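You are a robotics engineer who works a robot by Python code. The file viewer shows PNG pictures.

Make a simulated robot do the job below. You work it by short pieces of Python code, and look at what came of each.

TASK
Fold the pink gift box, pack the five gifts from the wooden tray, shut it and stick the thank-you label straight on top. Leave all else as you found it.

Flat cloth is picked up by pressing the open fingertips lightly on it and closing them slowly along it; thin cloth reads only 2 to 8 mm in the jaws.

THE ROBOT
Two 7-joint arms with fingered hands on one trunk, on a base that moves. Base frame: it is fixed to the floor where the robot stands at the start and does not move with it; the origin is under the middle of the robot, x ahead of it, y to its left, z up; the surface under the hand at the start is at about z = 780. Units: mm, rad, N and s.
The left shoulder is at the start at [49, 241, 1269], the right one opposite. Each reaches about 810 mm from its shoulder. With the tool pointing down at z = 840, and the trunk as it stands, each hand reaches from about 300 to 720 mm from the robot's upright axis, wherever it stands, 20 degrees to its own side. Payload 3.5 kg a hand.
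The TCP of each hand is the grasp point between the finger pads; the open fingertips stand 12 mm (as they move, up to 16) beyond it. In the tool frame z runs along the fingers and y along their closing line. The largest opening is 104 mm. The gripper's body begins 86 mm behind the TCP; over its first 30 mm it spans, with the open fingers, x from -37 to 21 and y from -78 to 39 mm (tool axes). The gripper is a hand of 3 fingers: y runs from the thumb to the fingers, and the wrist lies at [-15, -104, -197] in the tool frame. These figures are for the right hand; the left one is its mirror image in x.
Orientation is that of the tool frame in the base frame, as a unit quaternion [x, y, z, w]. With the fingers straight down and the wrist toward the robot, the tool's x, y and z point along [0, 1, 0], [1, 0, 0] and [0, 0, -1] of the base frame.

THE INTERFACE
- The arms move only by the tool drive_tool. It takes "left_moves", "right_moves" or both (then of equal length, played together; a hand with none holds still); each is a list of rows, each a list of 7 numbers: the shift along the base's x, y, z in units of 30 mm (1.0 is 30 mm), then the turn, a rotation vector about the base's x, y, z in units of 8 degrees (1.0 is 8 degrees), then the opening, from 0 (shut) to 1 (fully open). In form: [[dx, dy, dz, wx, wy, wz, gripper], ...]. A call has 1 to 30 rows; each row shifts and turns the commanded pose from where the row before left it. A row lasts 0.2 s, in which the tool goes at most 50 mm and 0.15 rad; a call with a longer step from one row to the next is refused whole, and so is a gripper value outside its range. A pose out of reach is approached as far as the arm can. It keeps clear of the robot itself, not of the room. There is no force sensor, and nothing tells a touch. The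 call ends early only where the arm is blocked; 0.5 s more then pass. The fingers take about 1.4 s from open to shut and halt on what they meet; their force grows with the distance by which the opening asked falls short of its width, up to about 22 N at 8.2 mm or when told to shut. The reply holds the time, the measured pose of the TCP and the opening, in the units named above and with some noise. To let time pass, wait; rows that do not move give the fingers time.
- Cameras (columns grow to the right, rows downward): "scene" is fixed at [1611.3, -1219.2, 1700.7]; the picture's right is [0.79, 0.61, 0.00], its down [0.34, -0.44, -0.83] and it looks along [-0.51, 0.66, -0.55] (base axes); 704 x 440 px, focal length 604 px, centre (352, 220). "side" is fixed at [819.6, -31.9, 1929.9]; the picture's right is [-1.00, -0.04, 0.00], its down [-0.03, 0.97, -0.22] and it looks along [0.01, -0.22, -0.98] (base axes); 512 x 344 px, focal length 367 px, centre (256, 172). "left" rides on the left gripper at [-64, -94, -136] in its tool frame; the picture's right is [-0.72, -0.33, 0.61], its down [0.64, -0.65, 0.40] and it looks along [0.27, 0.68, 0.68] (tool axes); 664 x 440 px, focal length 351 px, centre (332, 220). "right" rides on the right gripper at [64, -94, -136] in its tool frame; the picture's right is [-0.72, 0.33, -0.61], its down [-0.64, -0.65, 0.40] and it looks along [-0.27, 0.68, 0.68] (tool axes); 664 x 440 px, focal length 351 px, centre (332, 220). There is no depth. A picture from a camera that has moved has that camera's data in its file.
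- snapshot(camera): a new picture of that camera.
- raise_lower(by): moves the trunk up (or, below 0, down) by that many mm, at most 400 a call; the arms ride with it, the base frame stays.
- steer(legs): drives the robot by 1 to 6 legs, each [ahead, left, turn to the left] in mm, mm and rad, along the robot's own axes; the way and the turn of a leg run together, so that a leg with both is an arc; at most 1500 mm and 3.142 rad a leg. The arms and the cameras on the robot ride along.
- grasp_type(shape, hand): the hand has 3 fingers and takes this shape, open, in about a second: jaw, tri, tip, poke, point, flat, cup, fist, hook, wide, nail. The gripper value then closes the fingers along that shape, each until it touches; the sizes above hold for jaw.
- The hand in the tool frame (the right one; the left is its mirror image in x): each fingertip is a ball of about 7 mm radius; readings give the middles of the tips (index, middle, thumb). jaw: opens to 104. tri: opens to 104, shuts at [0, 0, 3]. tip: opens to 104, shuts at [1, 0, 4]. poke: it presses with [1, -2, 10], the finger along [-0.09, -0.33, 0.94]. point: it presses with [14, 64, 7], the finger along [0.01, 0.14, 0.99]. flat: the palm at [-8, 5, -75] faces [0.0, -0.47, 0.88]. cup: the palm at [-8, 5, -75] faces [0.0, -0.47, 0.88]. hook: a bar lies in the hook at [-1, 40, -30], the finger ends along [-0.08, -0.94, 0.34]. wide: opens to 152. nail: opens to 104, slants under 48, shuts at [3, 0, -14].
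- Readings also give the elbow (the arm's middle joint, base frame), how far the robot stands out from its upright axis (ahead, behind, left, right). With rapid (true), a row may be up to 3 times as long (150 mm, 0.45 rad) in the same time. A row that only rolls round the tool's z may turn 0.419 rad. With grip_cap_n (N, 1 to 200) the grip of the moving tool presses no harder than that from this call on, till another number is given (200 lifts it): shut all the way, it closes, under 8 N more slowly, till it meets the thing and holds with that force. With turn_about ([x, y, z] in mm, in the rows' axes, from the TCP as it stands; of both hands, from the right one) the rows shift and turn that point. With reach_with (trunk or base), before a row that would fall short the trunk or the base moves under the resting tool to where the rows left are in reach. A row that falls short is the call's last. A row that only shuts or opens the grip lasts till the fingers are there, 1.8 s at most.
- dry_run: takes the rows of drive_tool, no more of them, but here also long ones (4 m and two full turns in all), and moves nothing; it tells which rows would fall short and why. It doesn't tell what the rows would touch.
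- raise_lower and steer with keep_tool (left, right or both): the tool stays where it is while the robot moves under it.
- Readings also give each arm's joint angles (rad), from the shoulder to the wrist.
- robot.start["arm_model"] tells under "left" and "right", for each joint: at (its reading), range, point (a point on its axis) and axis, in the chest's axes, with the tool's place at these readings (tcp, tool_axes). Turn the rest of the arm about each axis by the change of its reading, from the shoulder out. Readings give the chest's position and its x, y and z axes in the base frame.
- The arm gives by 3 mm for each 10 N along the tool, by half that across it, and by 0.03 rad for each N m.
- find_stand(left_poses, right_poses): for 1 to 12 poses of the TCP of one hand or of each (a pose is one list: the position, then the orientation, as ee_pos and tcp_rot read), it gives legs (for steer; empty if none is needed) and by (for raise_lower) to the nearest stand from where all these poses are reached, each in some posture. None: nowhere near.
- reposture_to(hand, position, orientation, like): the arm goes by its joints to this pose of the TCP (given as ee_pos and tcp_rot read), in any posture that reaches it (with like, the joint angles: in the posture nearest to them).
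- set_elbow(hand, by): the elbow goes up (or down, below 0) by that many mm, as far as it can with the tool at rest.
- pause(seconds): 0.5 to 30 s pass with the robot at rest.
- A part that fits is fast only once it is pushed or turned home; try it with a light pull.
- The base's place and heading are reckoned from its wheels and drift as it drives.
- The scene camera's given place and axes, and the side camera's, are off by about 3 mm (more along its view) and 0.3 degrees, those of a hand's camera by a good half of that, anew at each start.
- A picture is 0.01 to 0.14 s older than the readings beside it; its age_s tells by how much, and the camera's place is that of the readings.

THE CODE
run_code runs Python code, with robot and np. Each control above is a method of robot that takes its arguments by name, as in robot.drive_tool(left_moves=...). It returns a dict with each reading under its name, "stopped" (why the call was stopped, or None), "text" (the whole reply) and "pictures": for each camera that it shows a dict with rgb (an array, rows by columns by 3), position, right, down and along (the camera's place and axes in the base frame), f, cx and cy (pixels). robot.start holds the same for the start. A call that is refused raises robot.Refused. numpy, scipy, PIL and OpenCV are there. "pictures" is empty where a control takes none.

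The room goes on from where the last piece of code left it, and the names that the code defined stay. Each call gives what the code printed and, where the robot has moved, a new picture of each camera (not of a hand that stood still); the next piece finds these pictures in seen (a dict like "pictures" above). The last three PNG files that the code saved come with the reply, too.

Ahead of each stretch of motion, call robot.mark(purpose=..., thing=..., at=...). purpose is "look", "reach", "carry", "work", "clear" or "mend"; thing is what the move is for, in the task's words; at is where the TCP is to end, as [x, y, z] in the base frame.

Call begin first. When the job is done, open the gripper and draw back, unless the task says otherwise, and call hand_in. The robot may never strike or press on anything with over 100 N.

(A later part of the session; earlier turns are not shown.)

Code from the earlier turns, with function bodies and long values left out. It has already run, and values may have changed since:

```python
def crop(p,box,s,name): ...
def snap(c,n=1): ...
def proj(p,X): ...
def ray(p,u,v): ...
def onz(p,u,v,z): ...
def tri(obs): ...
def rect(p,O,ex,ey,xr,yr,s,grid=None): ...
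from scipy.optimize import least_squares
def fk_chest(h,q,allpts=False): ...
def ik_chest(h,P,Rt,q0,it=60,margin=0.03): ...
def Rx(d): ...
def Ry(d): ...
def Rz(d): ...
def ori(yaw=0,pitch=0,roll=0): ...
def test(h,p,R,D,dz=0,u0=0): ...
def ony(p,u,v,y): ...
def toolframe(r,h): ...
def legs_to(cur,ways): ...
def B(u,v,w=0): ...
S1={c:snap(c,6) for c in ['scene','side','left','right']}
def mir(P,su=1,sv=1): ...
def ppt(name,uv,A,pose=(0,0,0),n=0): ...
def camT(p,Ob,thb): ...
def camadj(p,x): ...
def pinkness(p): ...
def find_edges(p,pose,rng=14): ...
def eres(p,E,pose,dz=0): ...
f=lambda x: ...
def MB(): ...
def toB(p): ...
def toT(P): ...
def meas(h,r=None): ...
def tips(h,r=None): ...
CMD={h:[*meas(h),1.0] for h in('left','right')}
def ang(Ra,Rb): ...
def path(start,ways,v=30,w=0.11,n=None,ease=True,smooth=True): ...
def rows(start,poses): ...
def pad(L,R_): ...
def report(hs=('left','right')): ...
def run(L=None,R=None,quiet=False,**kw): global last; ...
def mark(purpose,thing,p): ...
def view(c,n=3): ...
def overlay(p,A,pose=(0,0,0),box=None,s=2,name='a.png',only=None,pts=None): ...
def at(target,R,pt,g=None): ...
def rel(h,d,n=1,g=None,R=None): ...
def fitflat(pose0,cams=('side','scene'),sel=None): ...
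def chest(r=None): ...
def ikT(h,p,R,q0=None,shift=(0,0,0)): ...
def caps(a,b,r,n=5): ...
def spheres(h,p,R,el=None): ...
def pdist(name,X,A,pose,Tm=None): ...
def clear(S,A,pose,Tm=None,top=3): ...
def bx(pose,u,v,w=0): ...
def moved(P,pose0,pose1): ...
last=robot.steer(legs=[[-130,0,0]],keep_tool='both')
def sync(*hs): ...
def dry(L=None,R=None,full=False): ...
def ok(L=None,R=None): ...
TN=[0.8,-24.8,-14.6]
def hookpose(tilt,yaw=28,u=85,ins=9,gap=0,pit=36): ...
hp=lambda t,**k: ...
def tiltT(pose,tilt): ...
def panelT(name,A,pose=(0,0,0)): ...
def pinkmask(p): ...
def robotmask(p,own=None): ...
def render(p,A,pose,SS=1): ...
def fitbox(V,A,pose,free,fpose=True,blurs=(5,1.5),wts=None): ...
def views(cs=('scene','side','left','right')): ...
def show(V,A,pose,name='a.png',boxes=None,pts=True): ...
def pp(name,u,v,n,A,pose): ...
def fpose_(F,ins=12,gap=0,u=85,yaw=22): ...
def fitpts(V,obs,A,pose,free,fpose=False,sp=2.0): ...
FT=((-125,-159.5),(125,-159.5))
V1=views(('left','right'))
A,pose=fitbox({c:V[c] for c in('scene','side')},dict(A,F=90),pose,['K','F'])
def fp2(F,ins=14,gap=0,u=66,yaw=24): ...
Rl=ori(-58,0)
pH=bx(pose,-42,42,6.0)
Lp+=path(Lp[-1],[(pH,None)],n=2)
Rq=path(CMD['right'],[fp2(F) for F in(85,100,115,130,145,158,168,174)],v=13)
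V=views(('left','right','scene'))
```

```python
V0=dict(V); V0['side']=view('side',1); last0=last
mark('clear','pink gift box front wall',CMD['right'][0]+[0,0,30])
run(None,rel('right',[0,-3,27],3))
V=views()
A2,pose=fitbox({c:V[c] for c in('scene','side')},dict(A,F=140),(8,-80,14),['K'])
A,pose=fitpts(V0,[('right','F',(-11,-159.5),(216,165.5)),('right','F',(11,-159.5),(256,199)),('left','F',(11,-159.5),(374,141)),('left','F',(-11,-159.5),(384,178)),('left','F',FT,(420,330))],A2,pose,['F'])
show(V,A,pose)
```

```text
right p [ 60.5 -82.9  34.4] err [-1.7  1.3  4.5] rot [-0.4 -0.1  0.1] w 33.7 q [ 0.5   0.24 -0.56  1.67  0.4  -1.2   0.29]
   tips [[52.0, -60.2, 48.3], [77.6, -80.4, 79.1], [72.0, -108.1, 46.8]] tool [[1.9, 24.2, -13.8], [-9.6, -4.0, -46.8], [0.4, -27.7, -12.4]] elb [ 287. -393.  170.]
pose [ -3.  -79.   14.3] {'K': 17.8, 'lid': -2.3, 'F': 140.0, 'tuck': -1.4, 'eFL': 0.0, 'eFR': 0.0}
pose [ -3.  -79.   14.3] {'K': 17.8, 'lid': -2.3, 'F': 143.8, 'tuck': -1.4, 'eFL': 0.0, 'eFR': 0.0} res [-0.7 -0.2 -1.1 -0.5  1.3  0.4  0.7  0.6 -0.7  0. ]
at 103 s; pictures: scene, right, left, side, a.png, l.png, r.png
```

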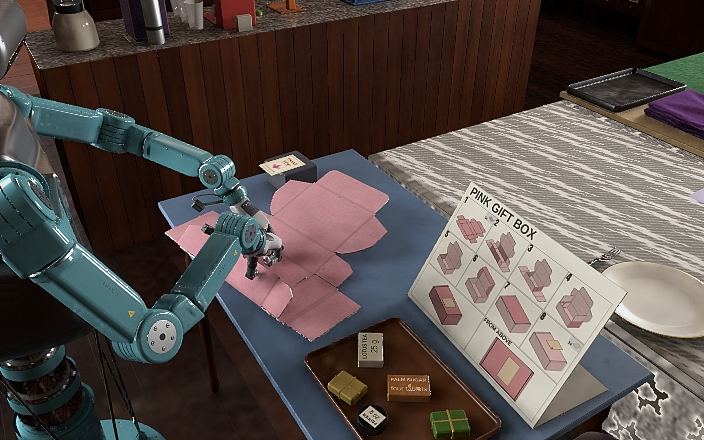

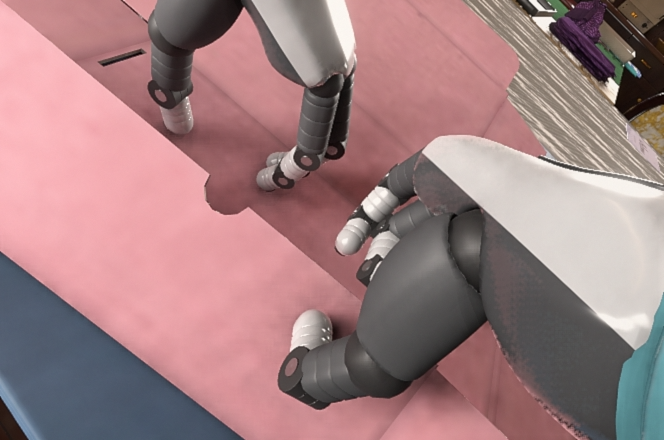

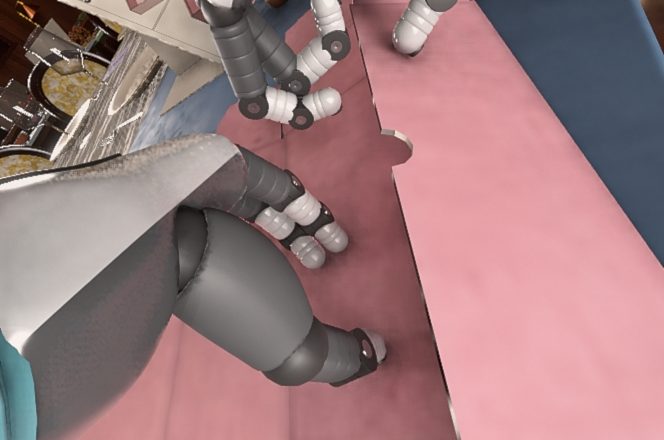

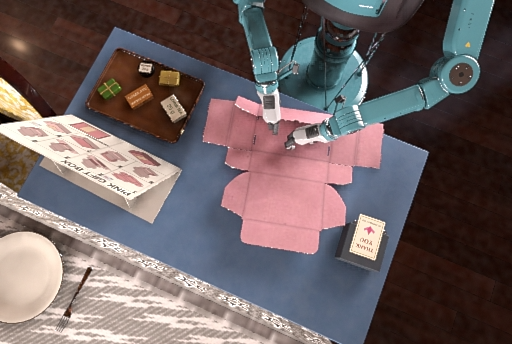

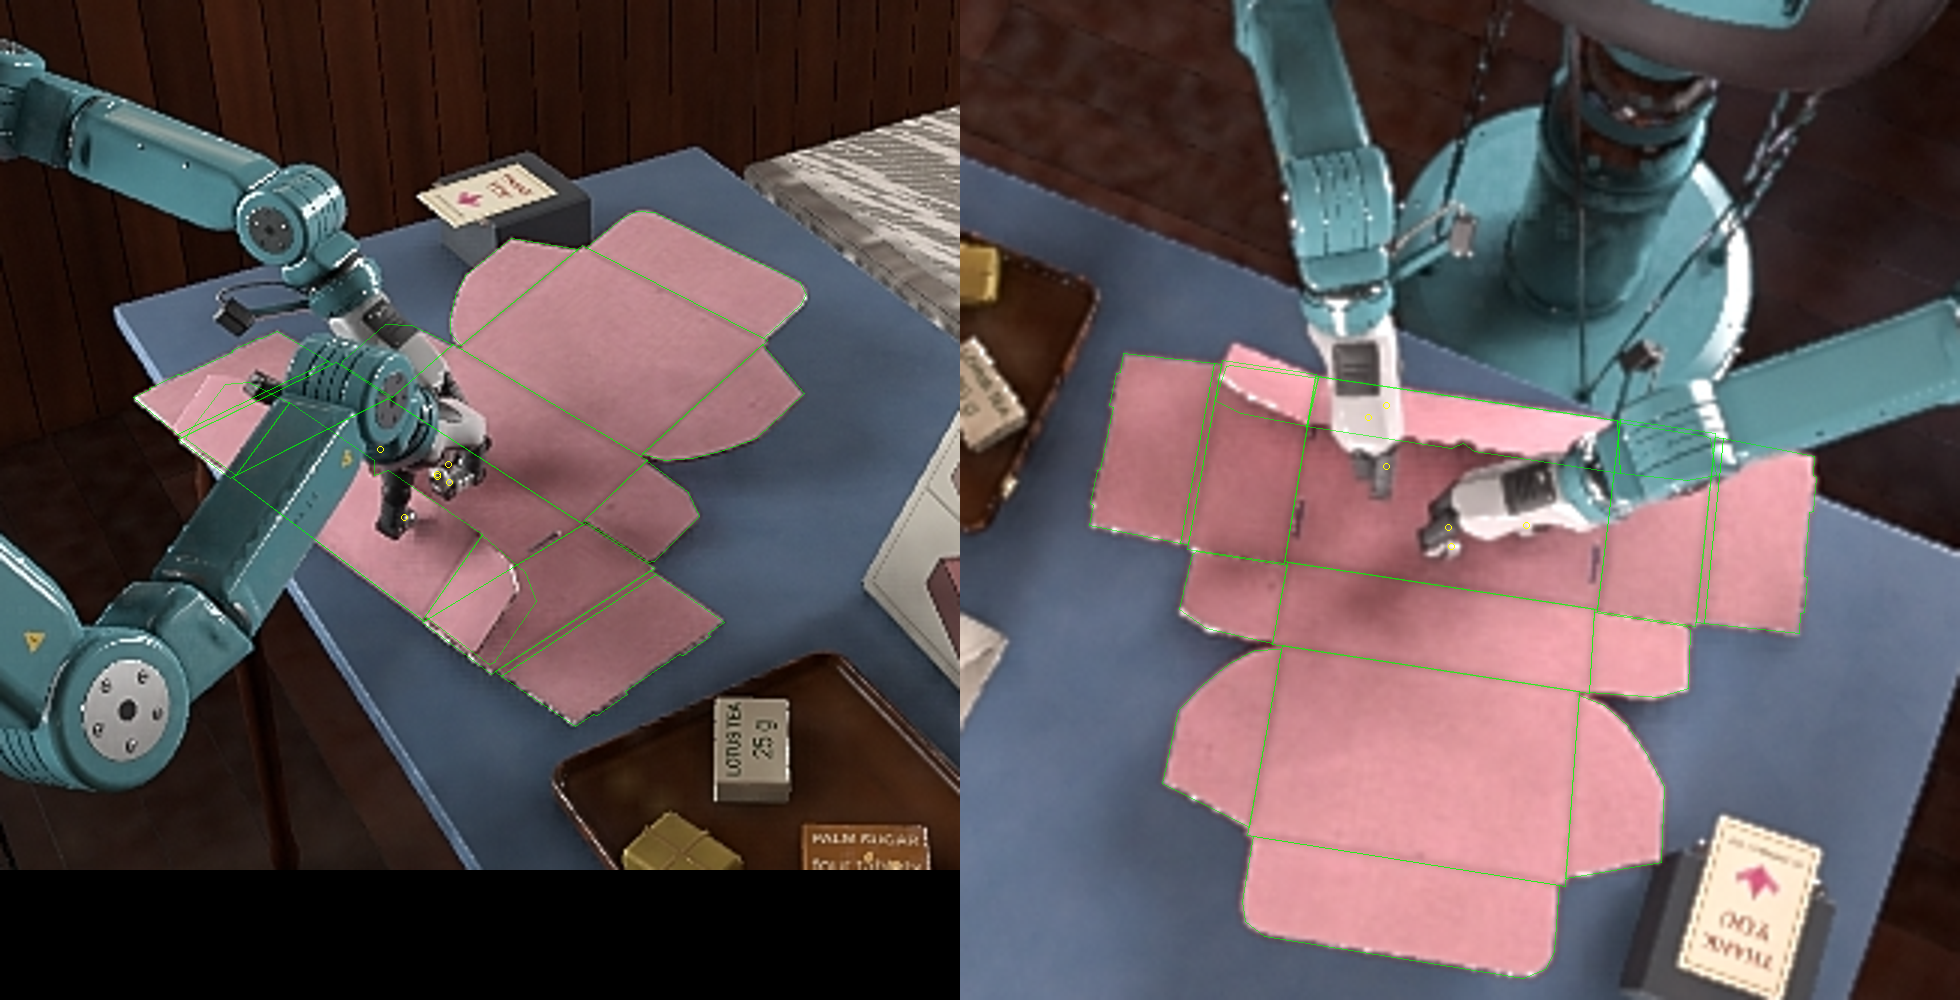

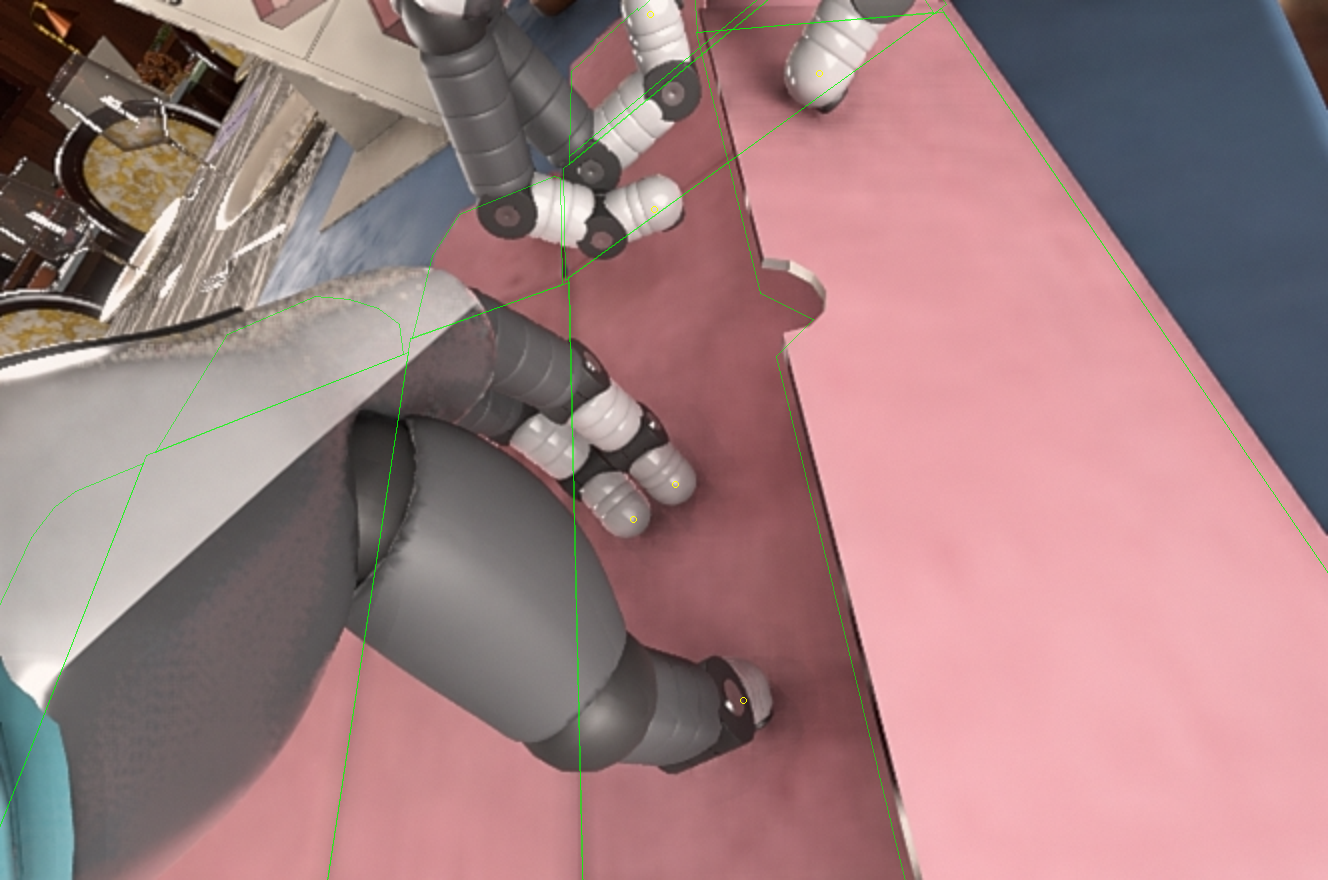

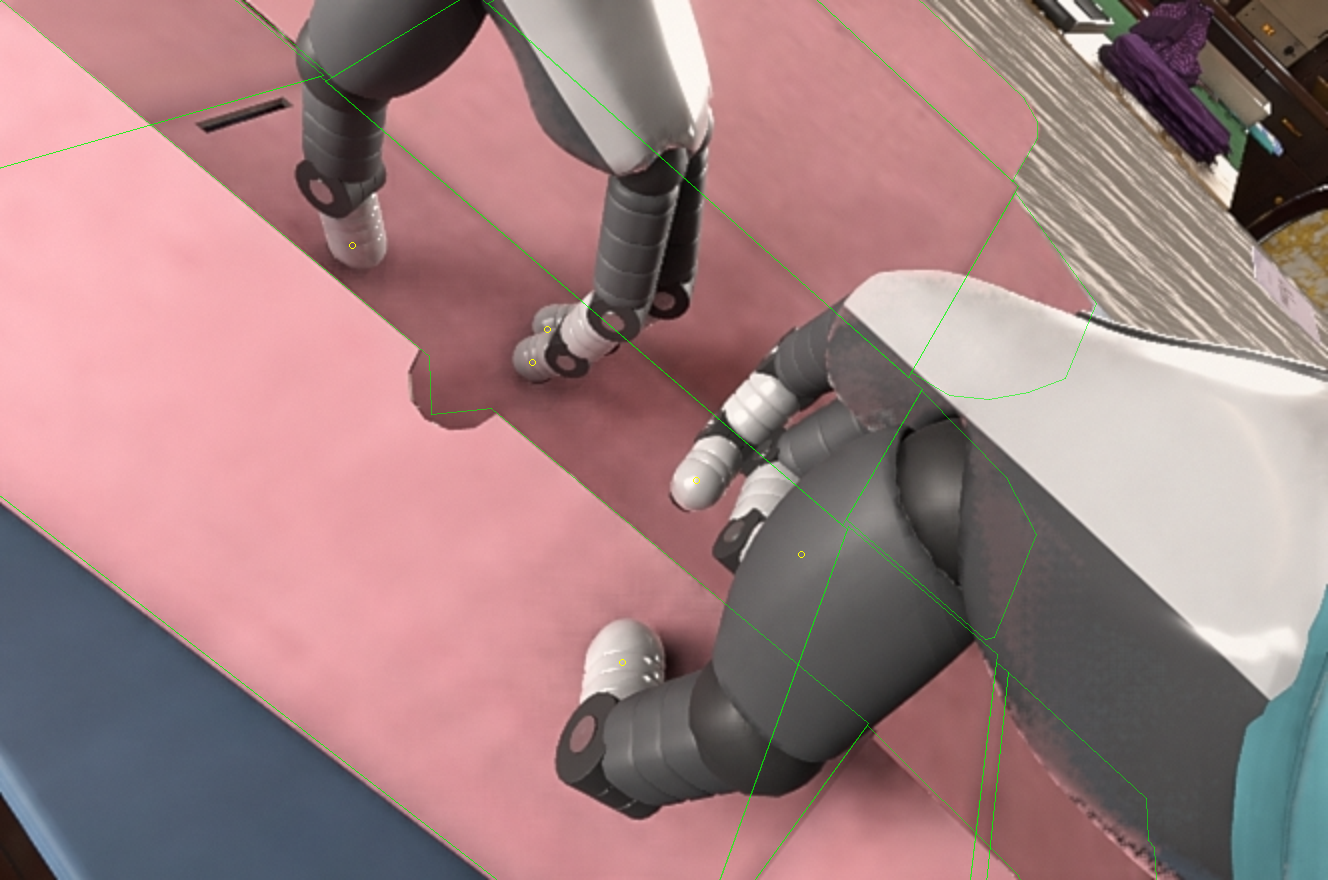

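```python
def tobox(X,pose): return Rz(-pose[2])@(np.asarray(X)-[pose[0],pose[1],0])
ut=tobox(tips('right')[2],pose)[0]; print(ut)
Rq=path(CMD['right'],[fp2(F,u=ut,ins=14) for F in(130,115,100,85,70,55,42)],v=17)
if ok(None,Rq):
    mark('clear','pink gift box front wall',Rq[-1][0]); run(None,Rq)
V=views(); print(last['clock'])
A,pose=fitbox(V,dict(A,F=70,eFR=-5,eFL=-5),pose,['K','F','eFR','eFL']); show(V,A,pose)
```

```text
65.49315956138105
dry 8 every row is in reach
right p [  83.2 -166.3   32.3] err [0.1 1.8 1.2] rot [-0.3  0.1 -0.2] w 33.3 q [ 0.04  0.41 -0.55  2.08  0.02 -0.83  0.39]
   tips [[75.1, -149.9, 53.4], [101.5, -179.4, 74.6], [93.4, -192.9, 38.3]] tool [[1.9, 24.2, -13.8], [-9.6, -4.0, -46.8], [1.6, -24.9, -15.1]] elb [ 341. -525.  156.]
105.6
pose [ -2.3 -79.2  14.3] {'K': 17.9, 'lid': -2.3, 'F': 56.9, 'tuck': -1.4, 'eFL': -9.6, 'eFR': -5.3}
at 106 s; pictures: scene, right, side, a.png, l.png, r.png
```

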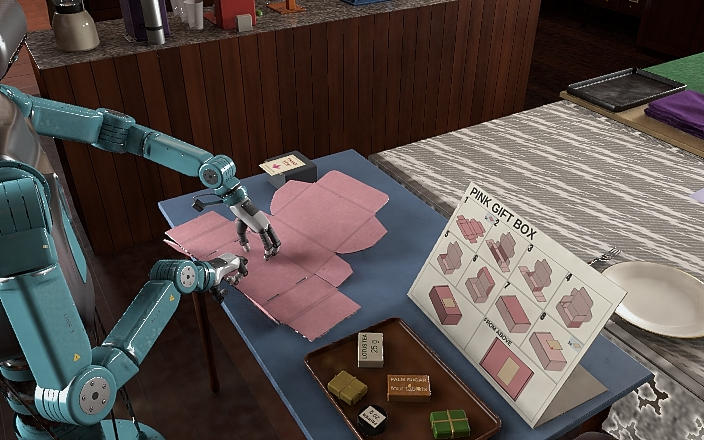

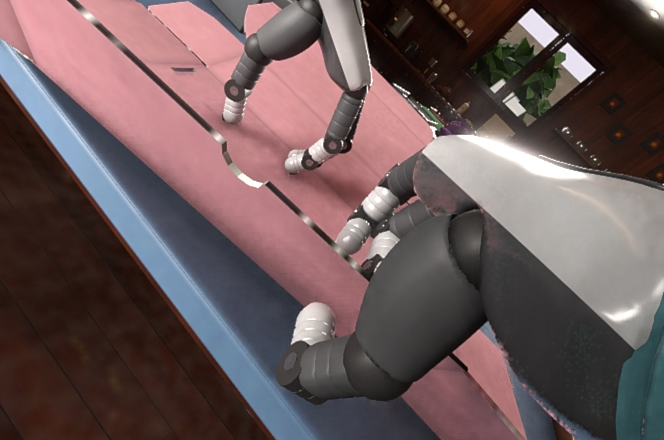

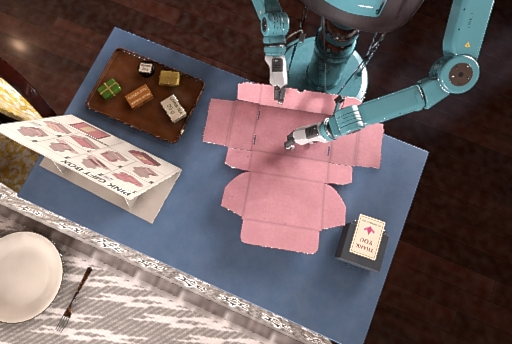

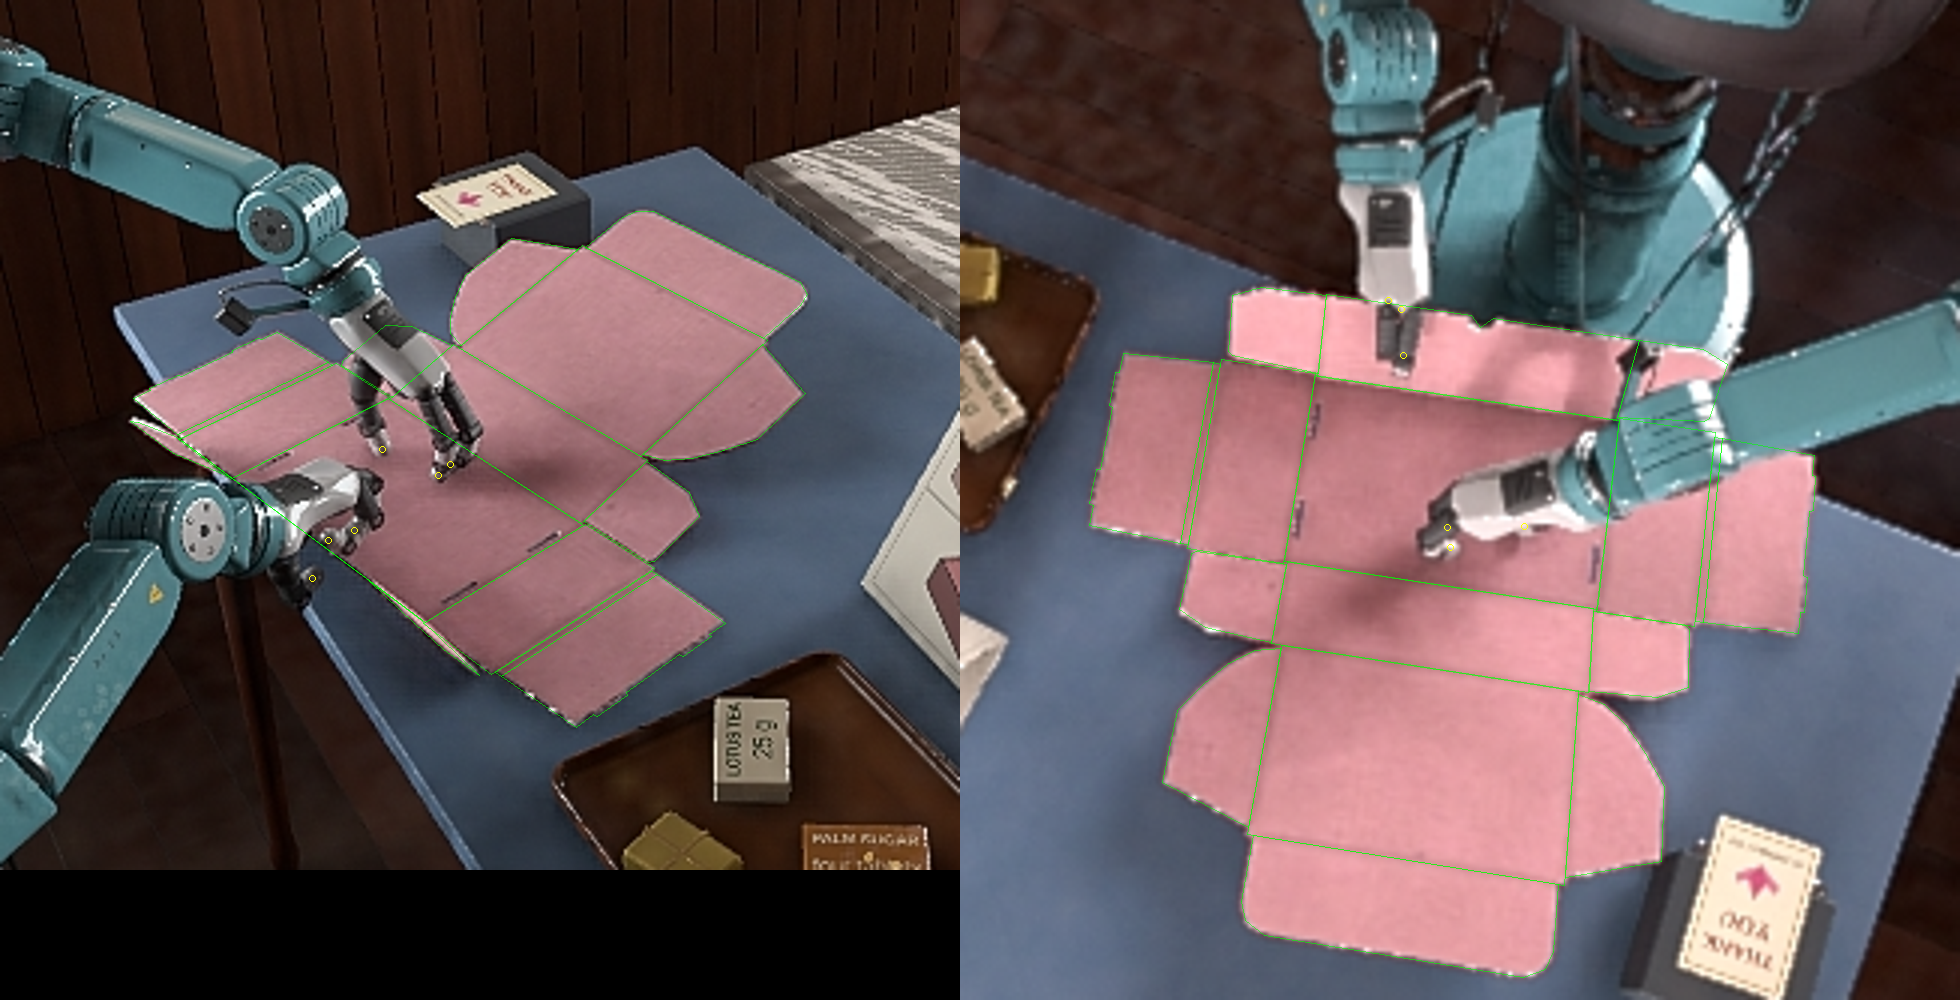

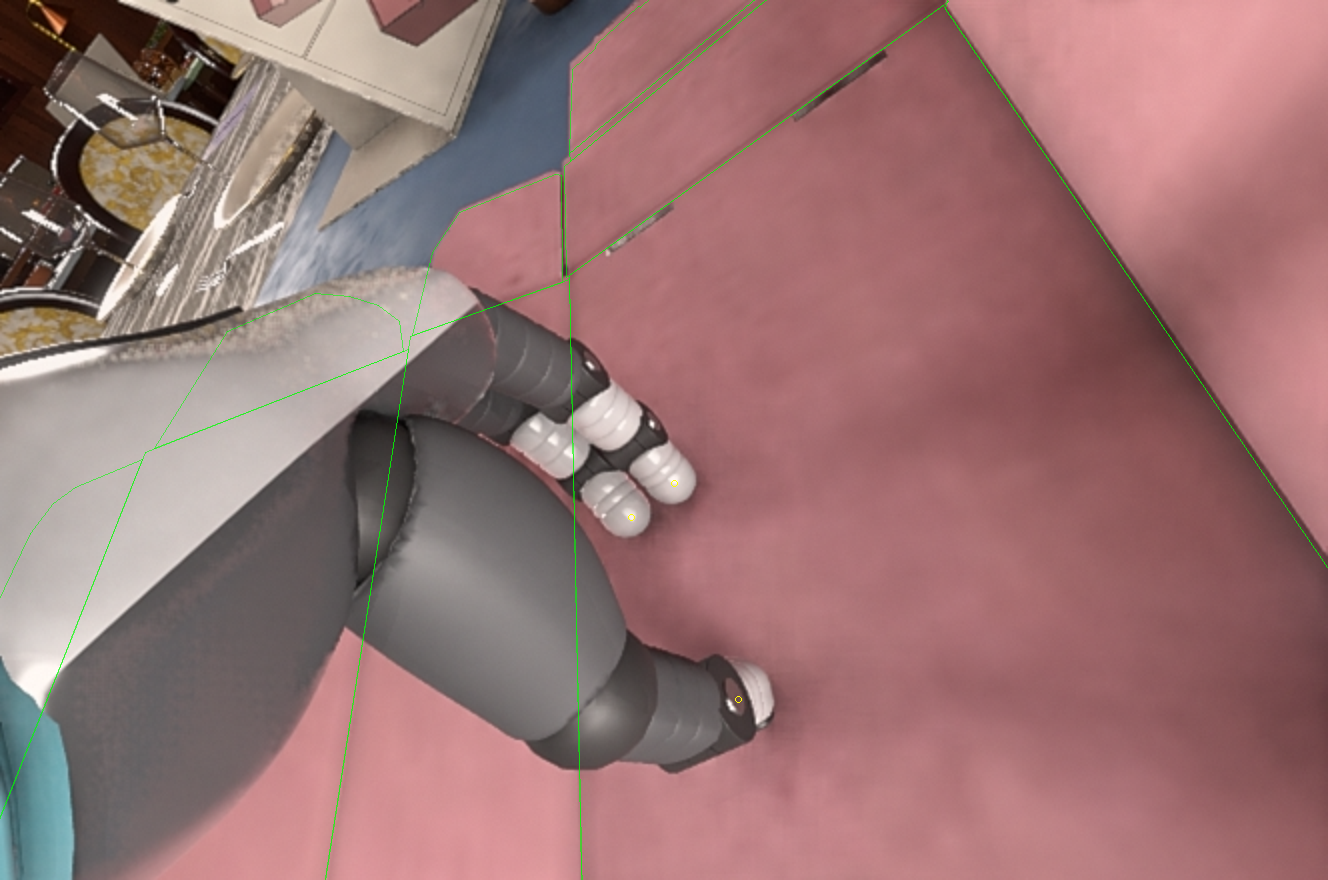

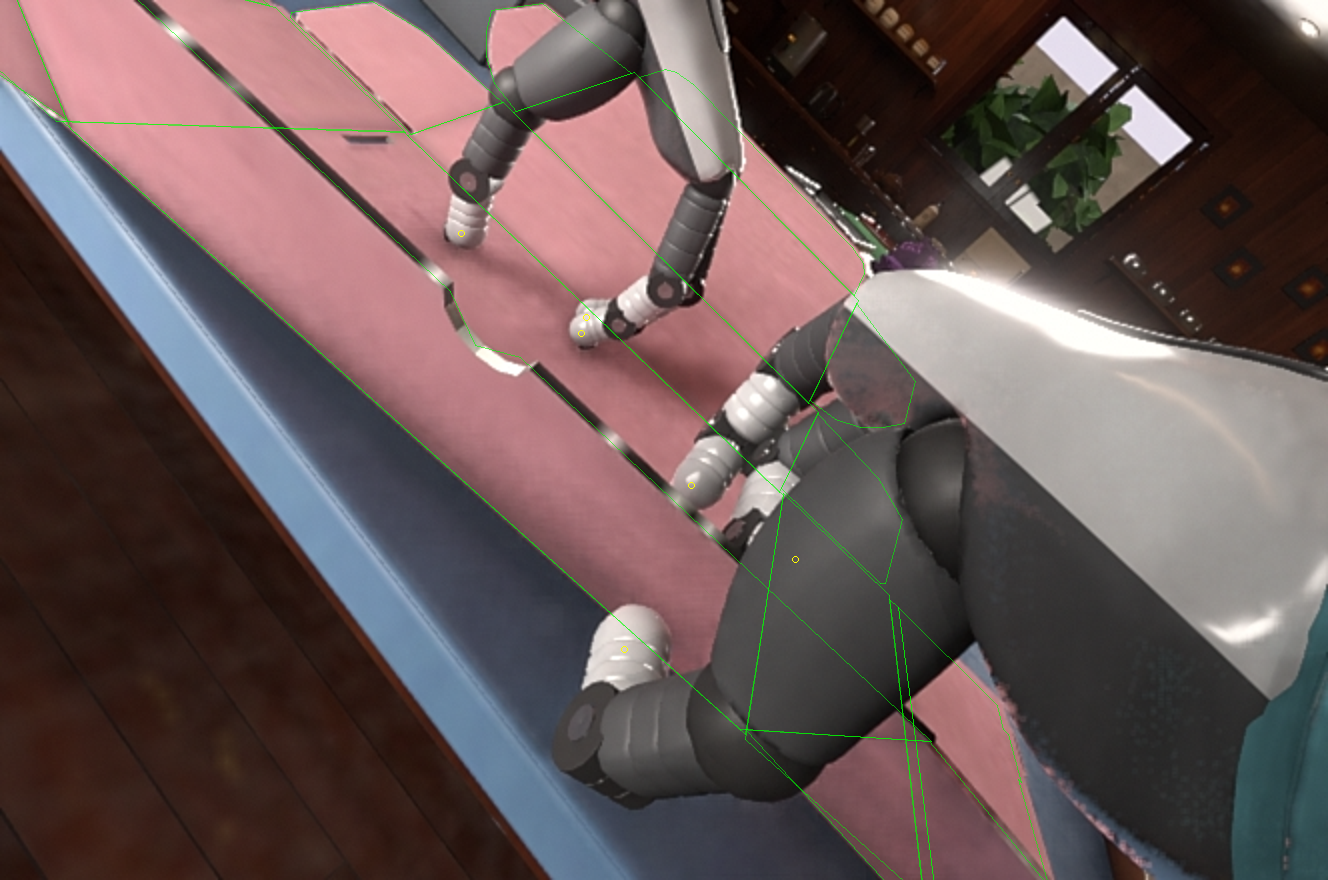

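```python
d=Rz(pose[2])@np.array([0,1,0.])
Rq=path(CMD['right'],[(CMD['right'][0]+d*7+[0,0,18],None),(CMD['right'][0]+d*5+[12,0,58],None)],n=5)
mark('clear','pink gift box front wall',Rq[-1][0]); run(None,Rq)
V=views(); print(last['clock'])
A,pose=fitbox(V,dict(A,F=65),pose,['K','F','eFR','eFL']); show(V,A,pose)
```

```text
right p [  93.1 -160.2   91.5] err [-0.8  3.1  2.4] rot [-0.2  0.1 -0.2] w 33.3 q [ 0.1   0.46 -0.51  2.24  0.12 -1.02  0.39]
   tips [[84.9, -143.8, 112.7], [111.4, -173.3, 133.8], [103.2, -186.8, 97.5]] tool [[1.9, 24.2, -13.8], [-9.6, -4.0, -46.8], [1.6, -24.9, -15.1]] elb [ 356. -507.  159.]
107.0
pose [ -2.4 -79.5  14.3] {'K': 17.9, 'lid': -2.3, 'F': 62.8, 'tuck': -1.4, 'eFL': -0.0, 'eFR': -1.5}
at 107 s; pictures: scene, right, side, a.png, l.png, r.png
```

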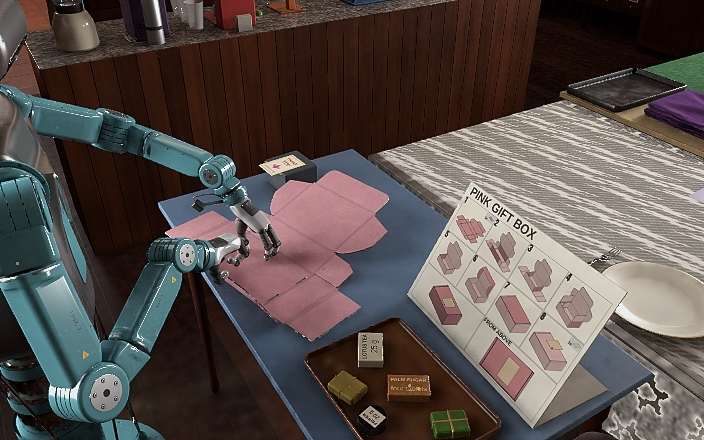

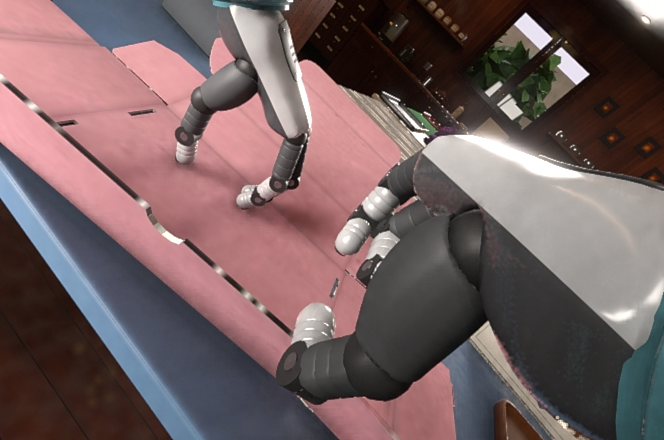

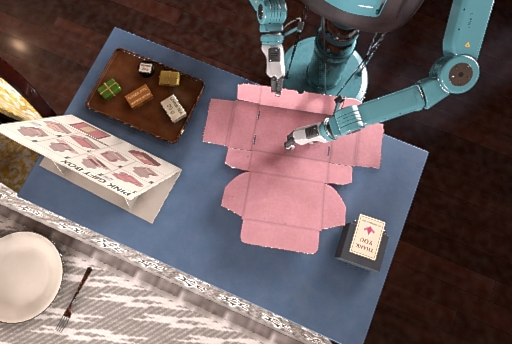

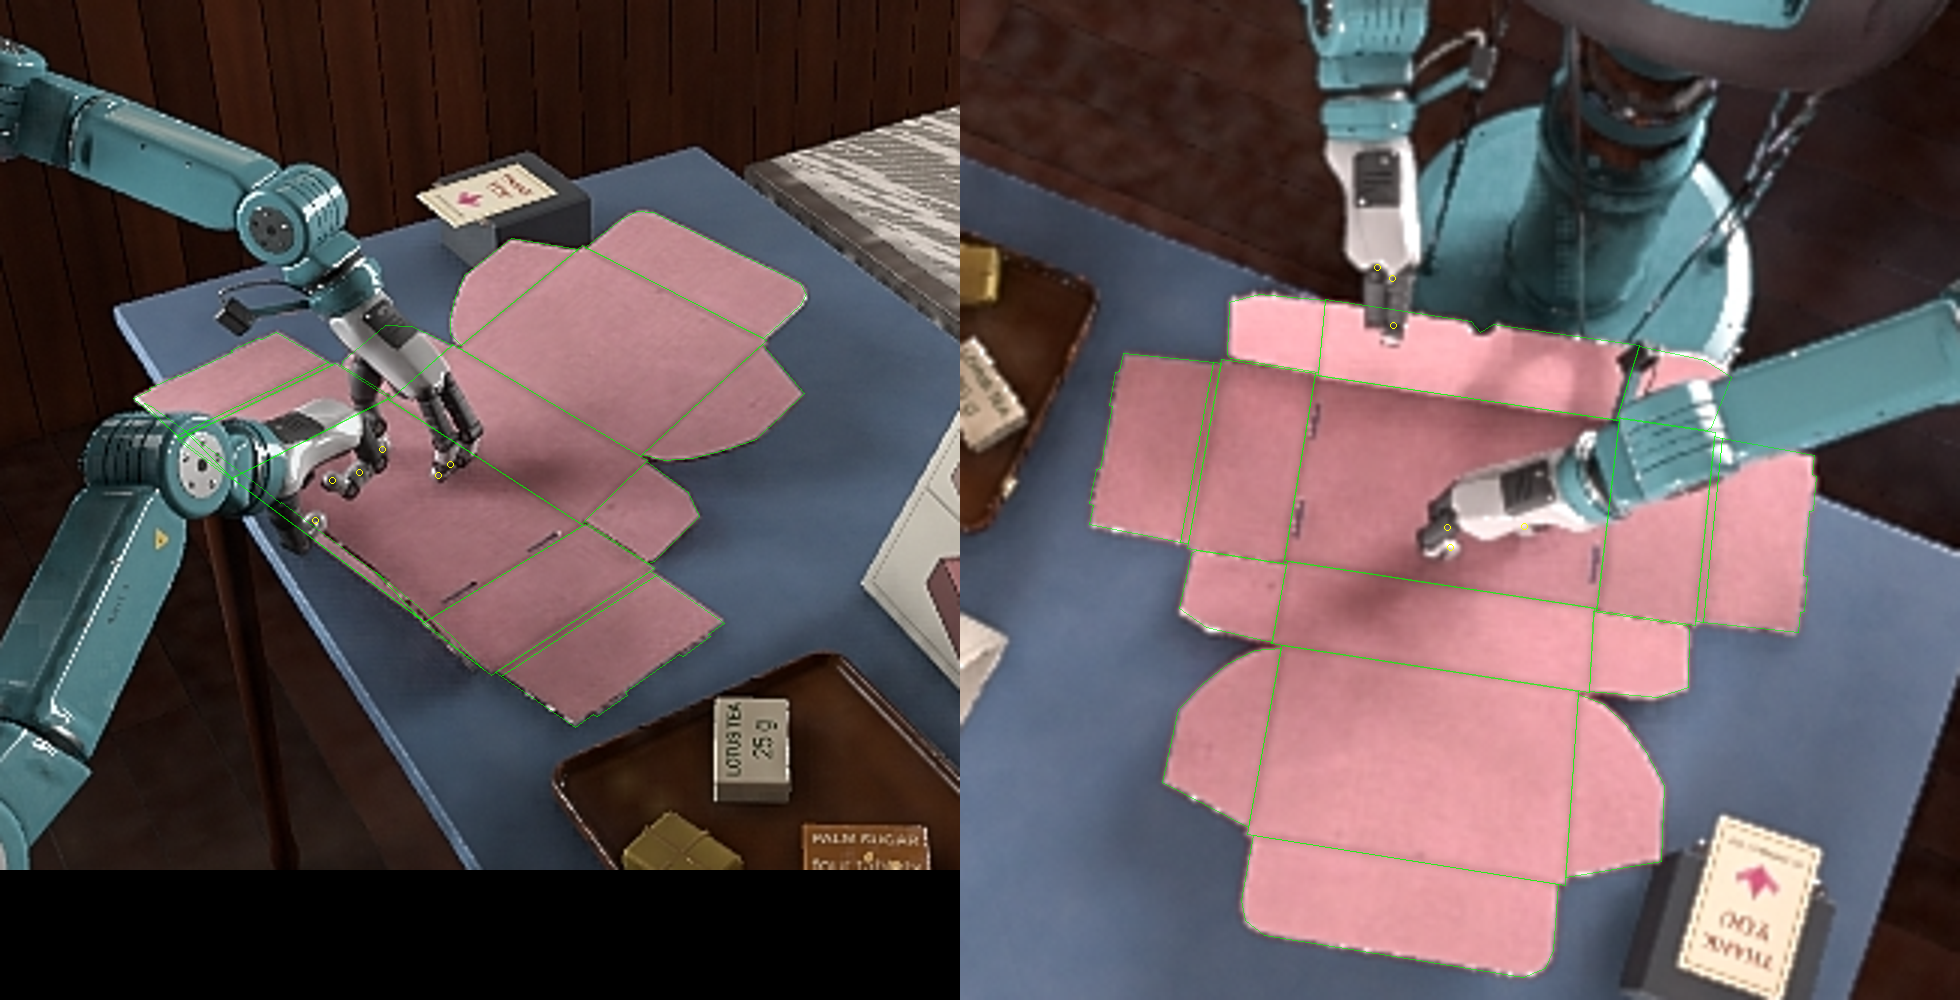

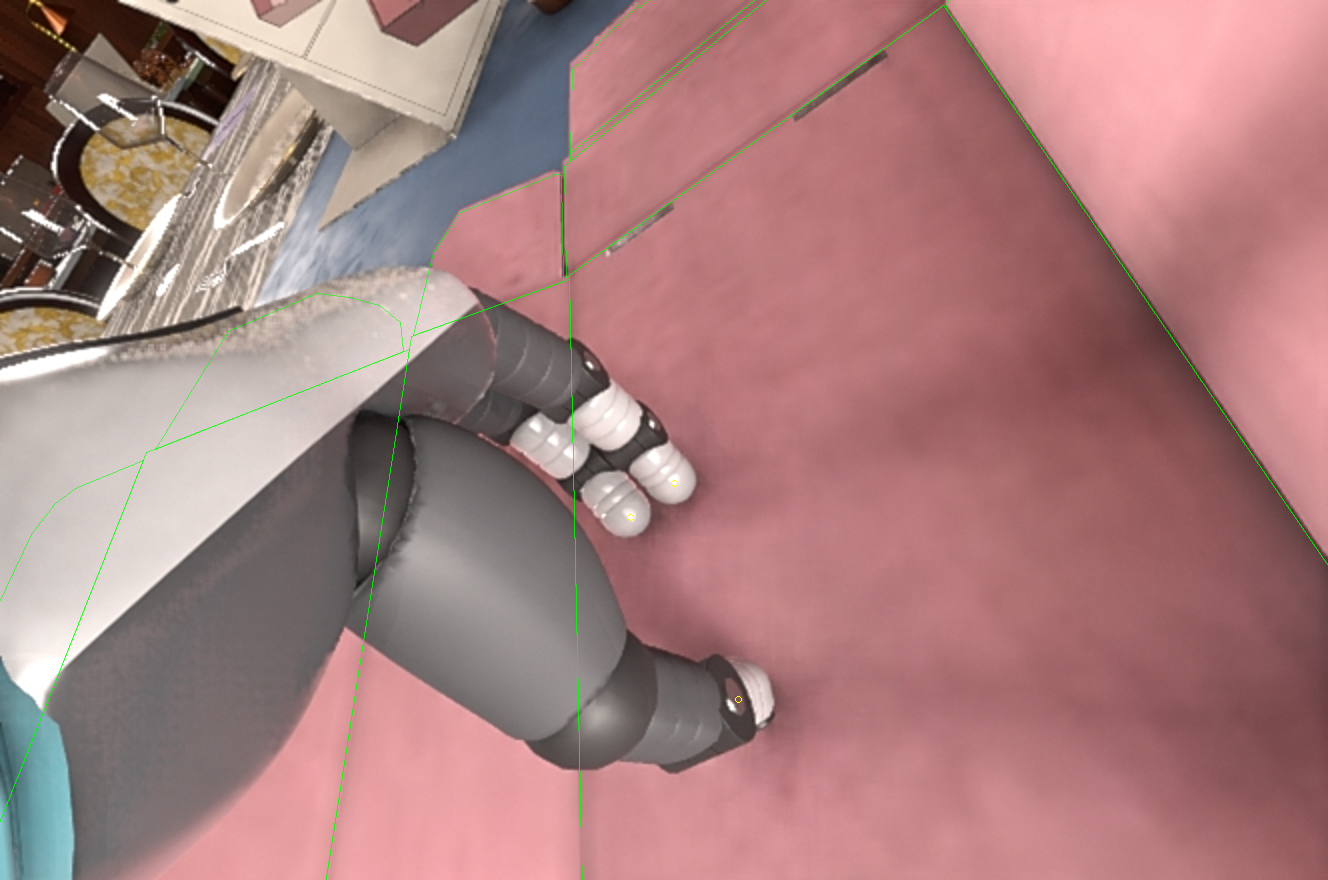

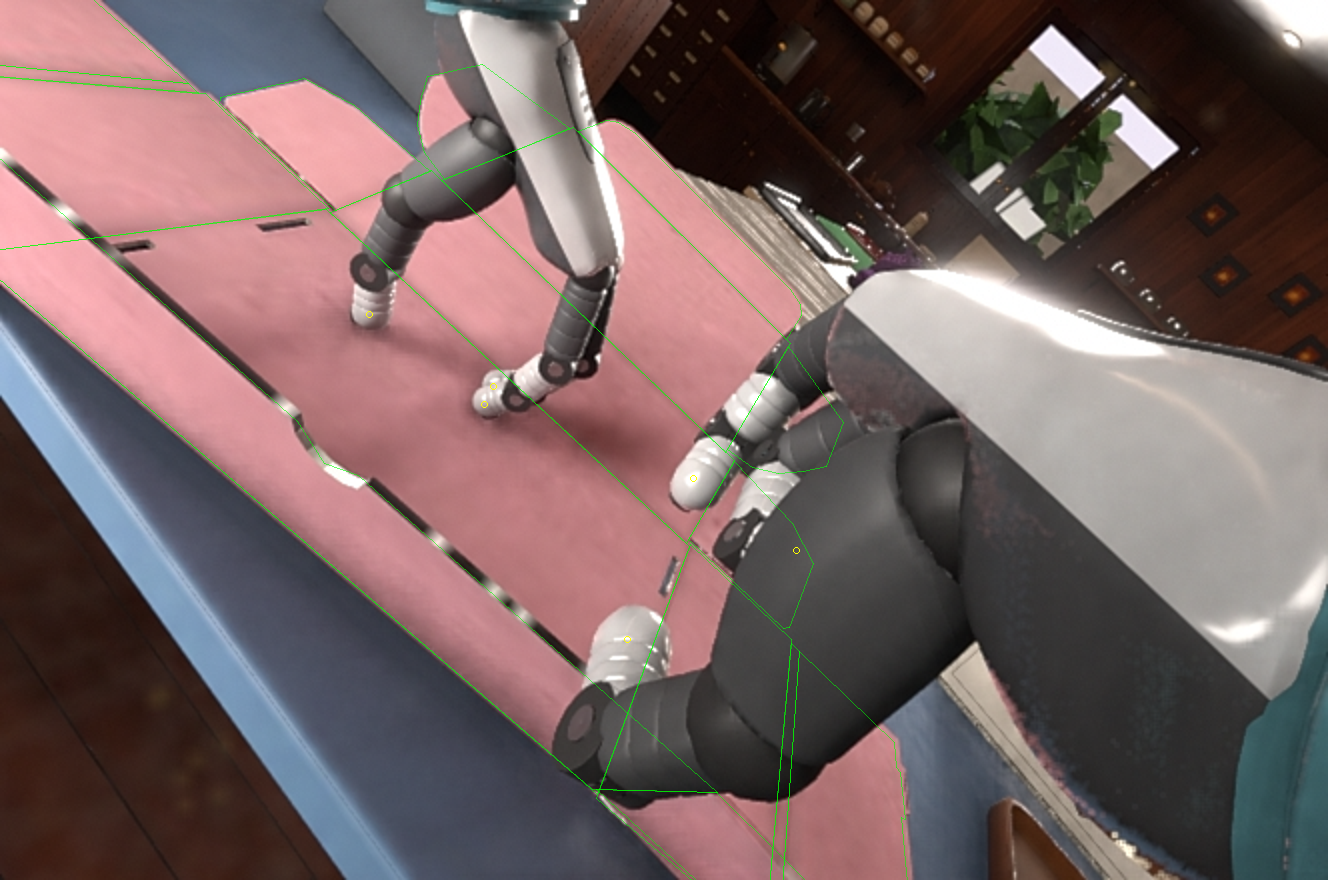

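```python
V0=views(('right','side'))
last=robot.pause(seconds=15)
V=views(); A,pose=fitbox(V,A,pose,['K','F','lid','eFR','eFL'],blurs=(1.5,))
a=np.concatenate([V0['right']['rgb'][60:330,0:330],V['right']['rgb'][60:330,0:330]],1); crop(a,(0,0,660,270),2,'a.png')
print(np.abs(V0['right']['rgb'].astype(float)-V['right']['rgb']).mean(), V0['right']['position'],V['right']['position'])
a=np.concatenate([S1['side']['rgb'][190:290,310:410],V['side']['rgb'][190:290,310:410]],1); crop(a,(0,0,200,100),6,'b.png')
```

```text
pose [ -2.5 -79.6  14.4] {'K': 16.8, 'lid': -0.9, 'F': 62.4, 'tuck': -1.4, 'eFL': -1.3, 'eFR': -0.7}
3.237513691128149 [  93.97 -307.22  190.5 ] [  93.84 -307.17  190.2 ]
at 122 s; pictures: scene, side, a.png, b.png
```

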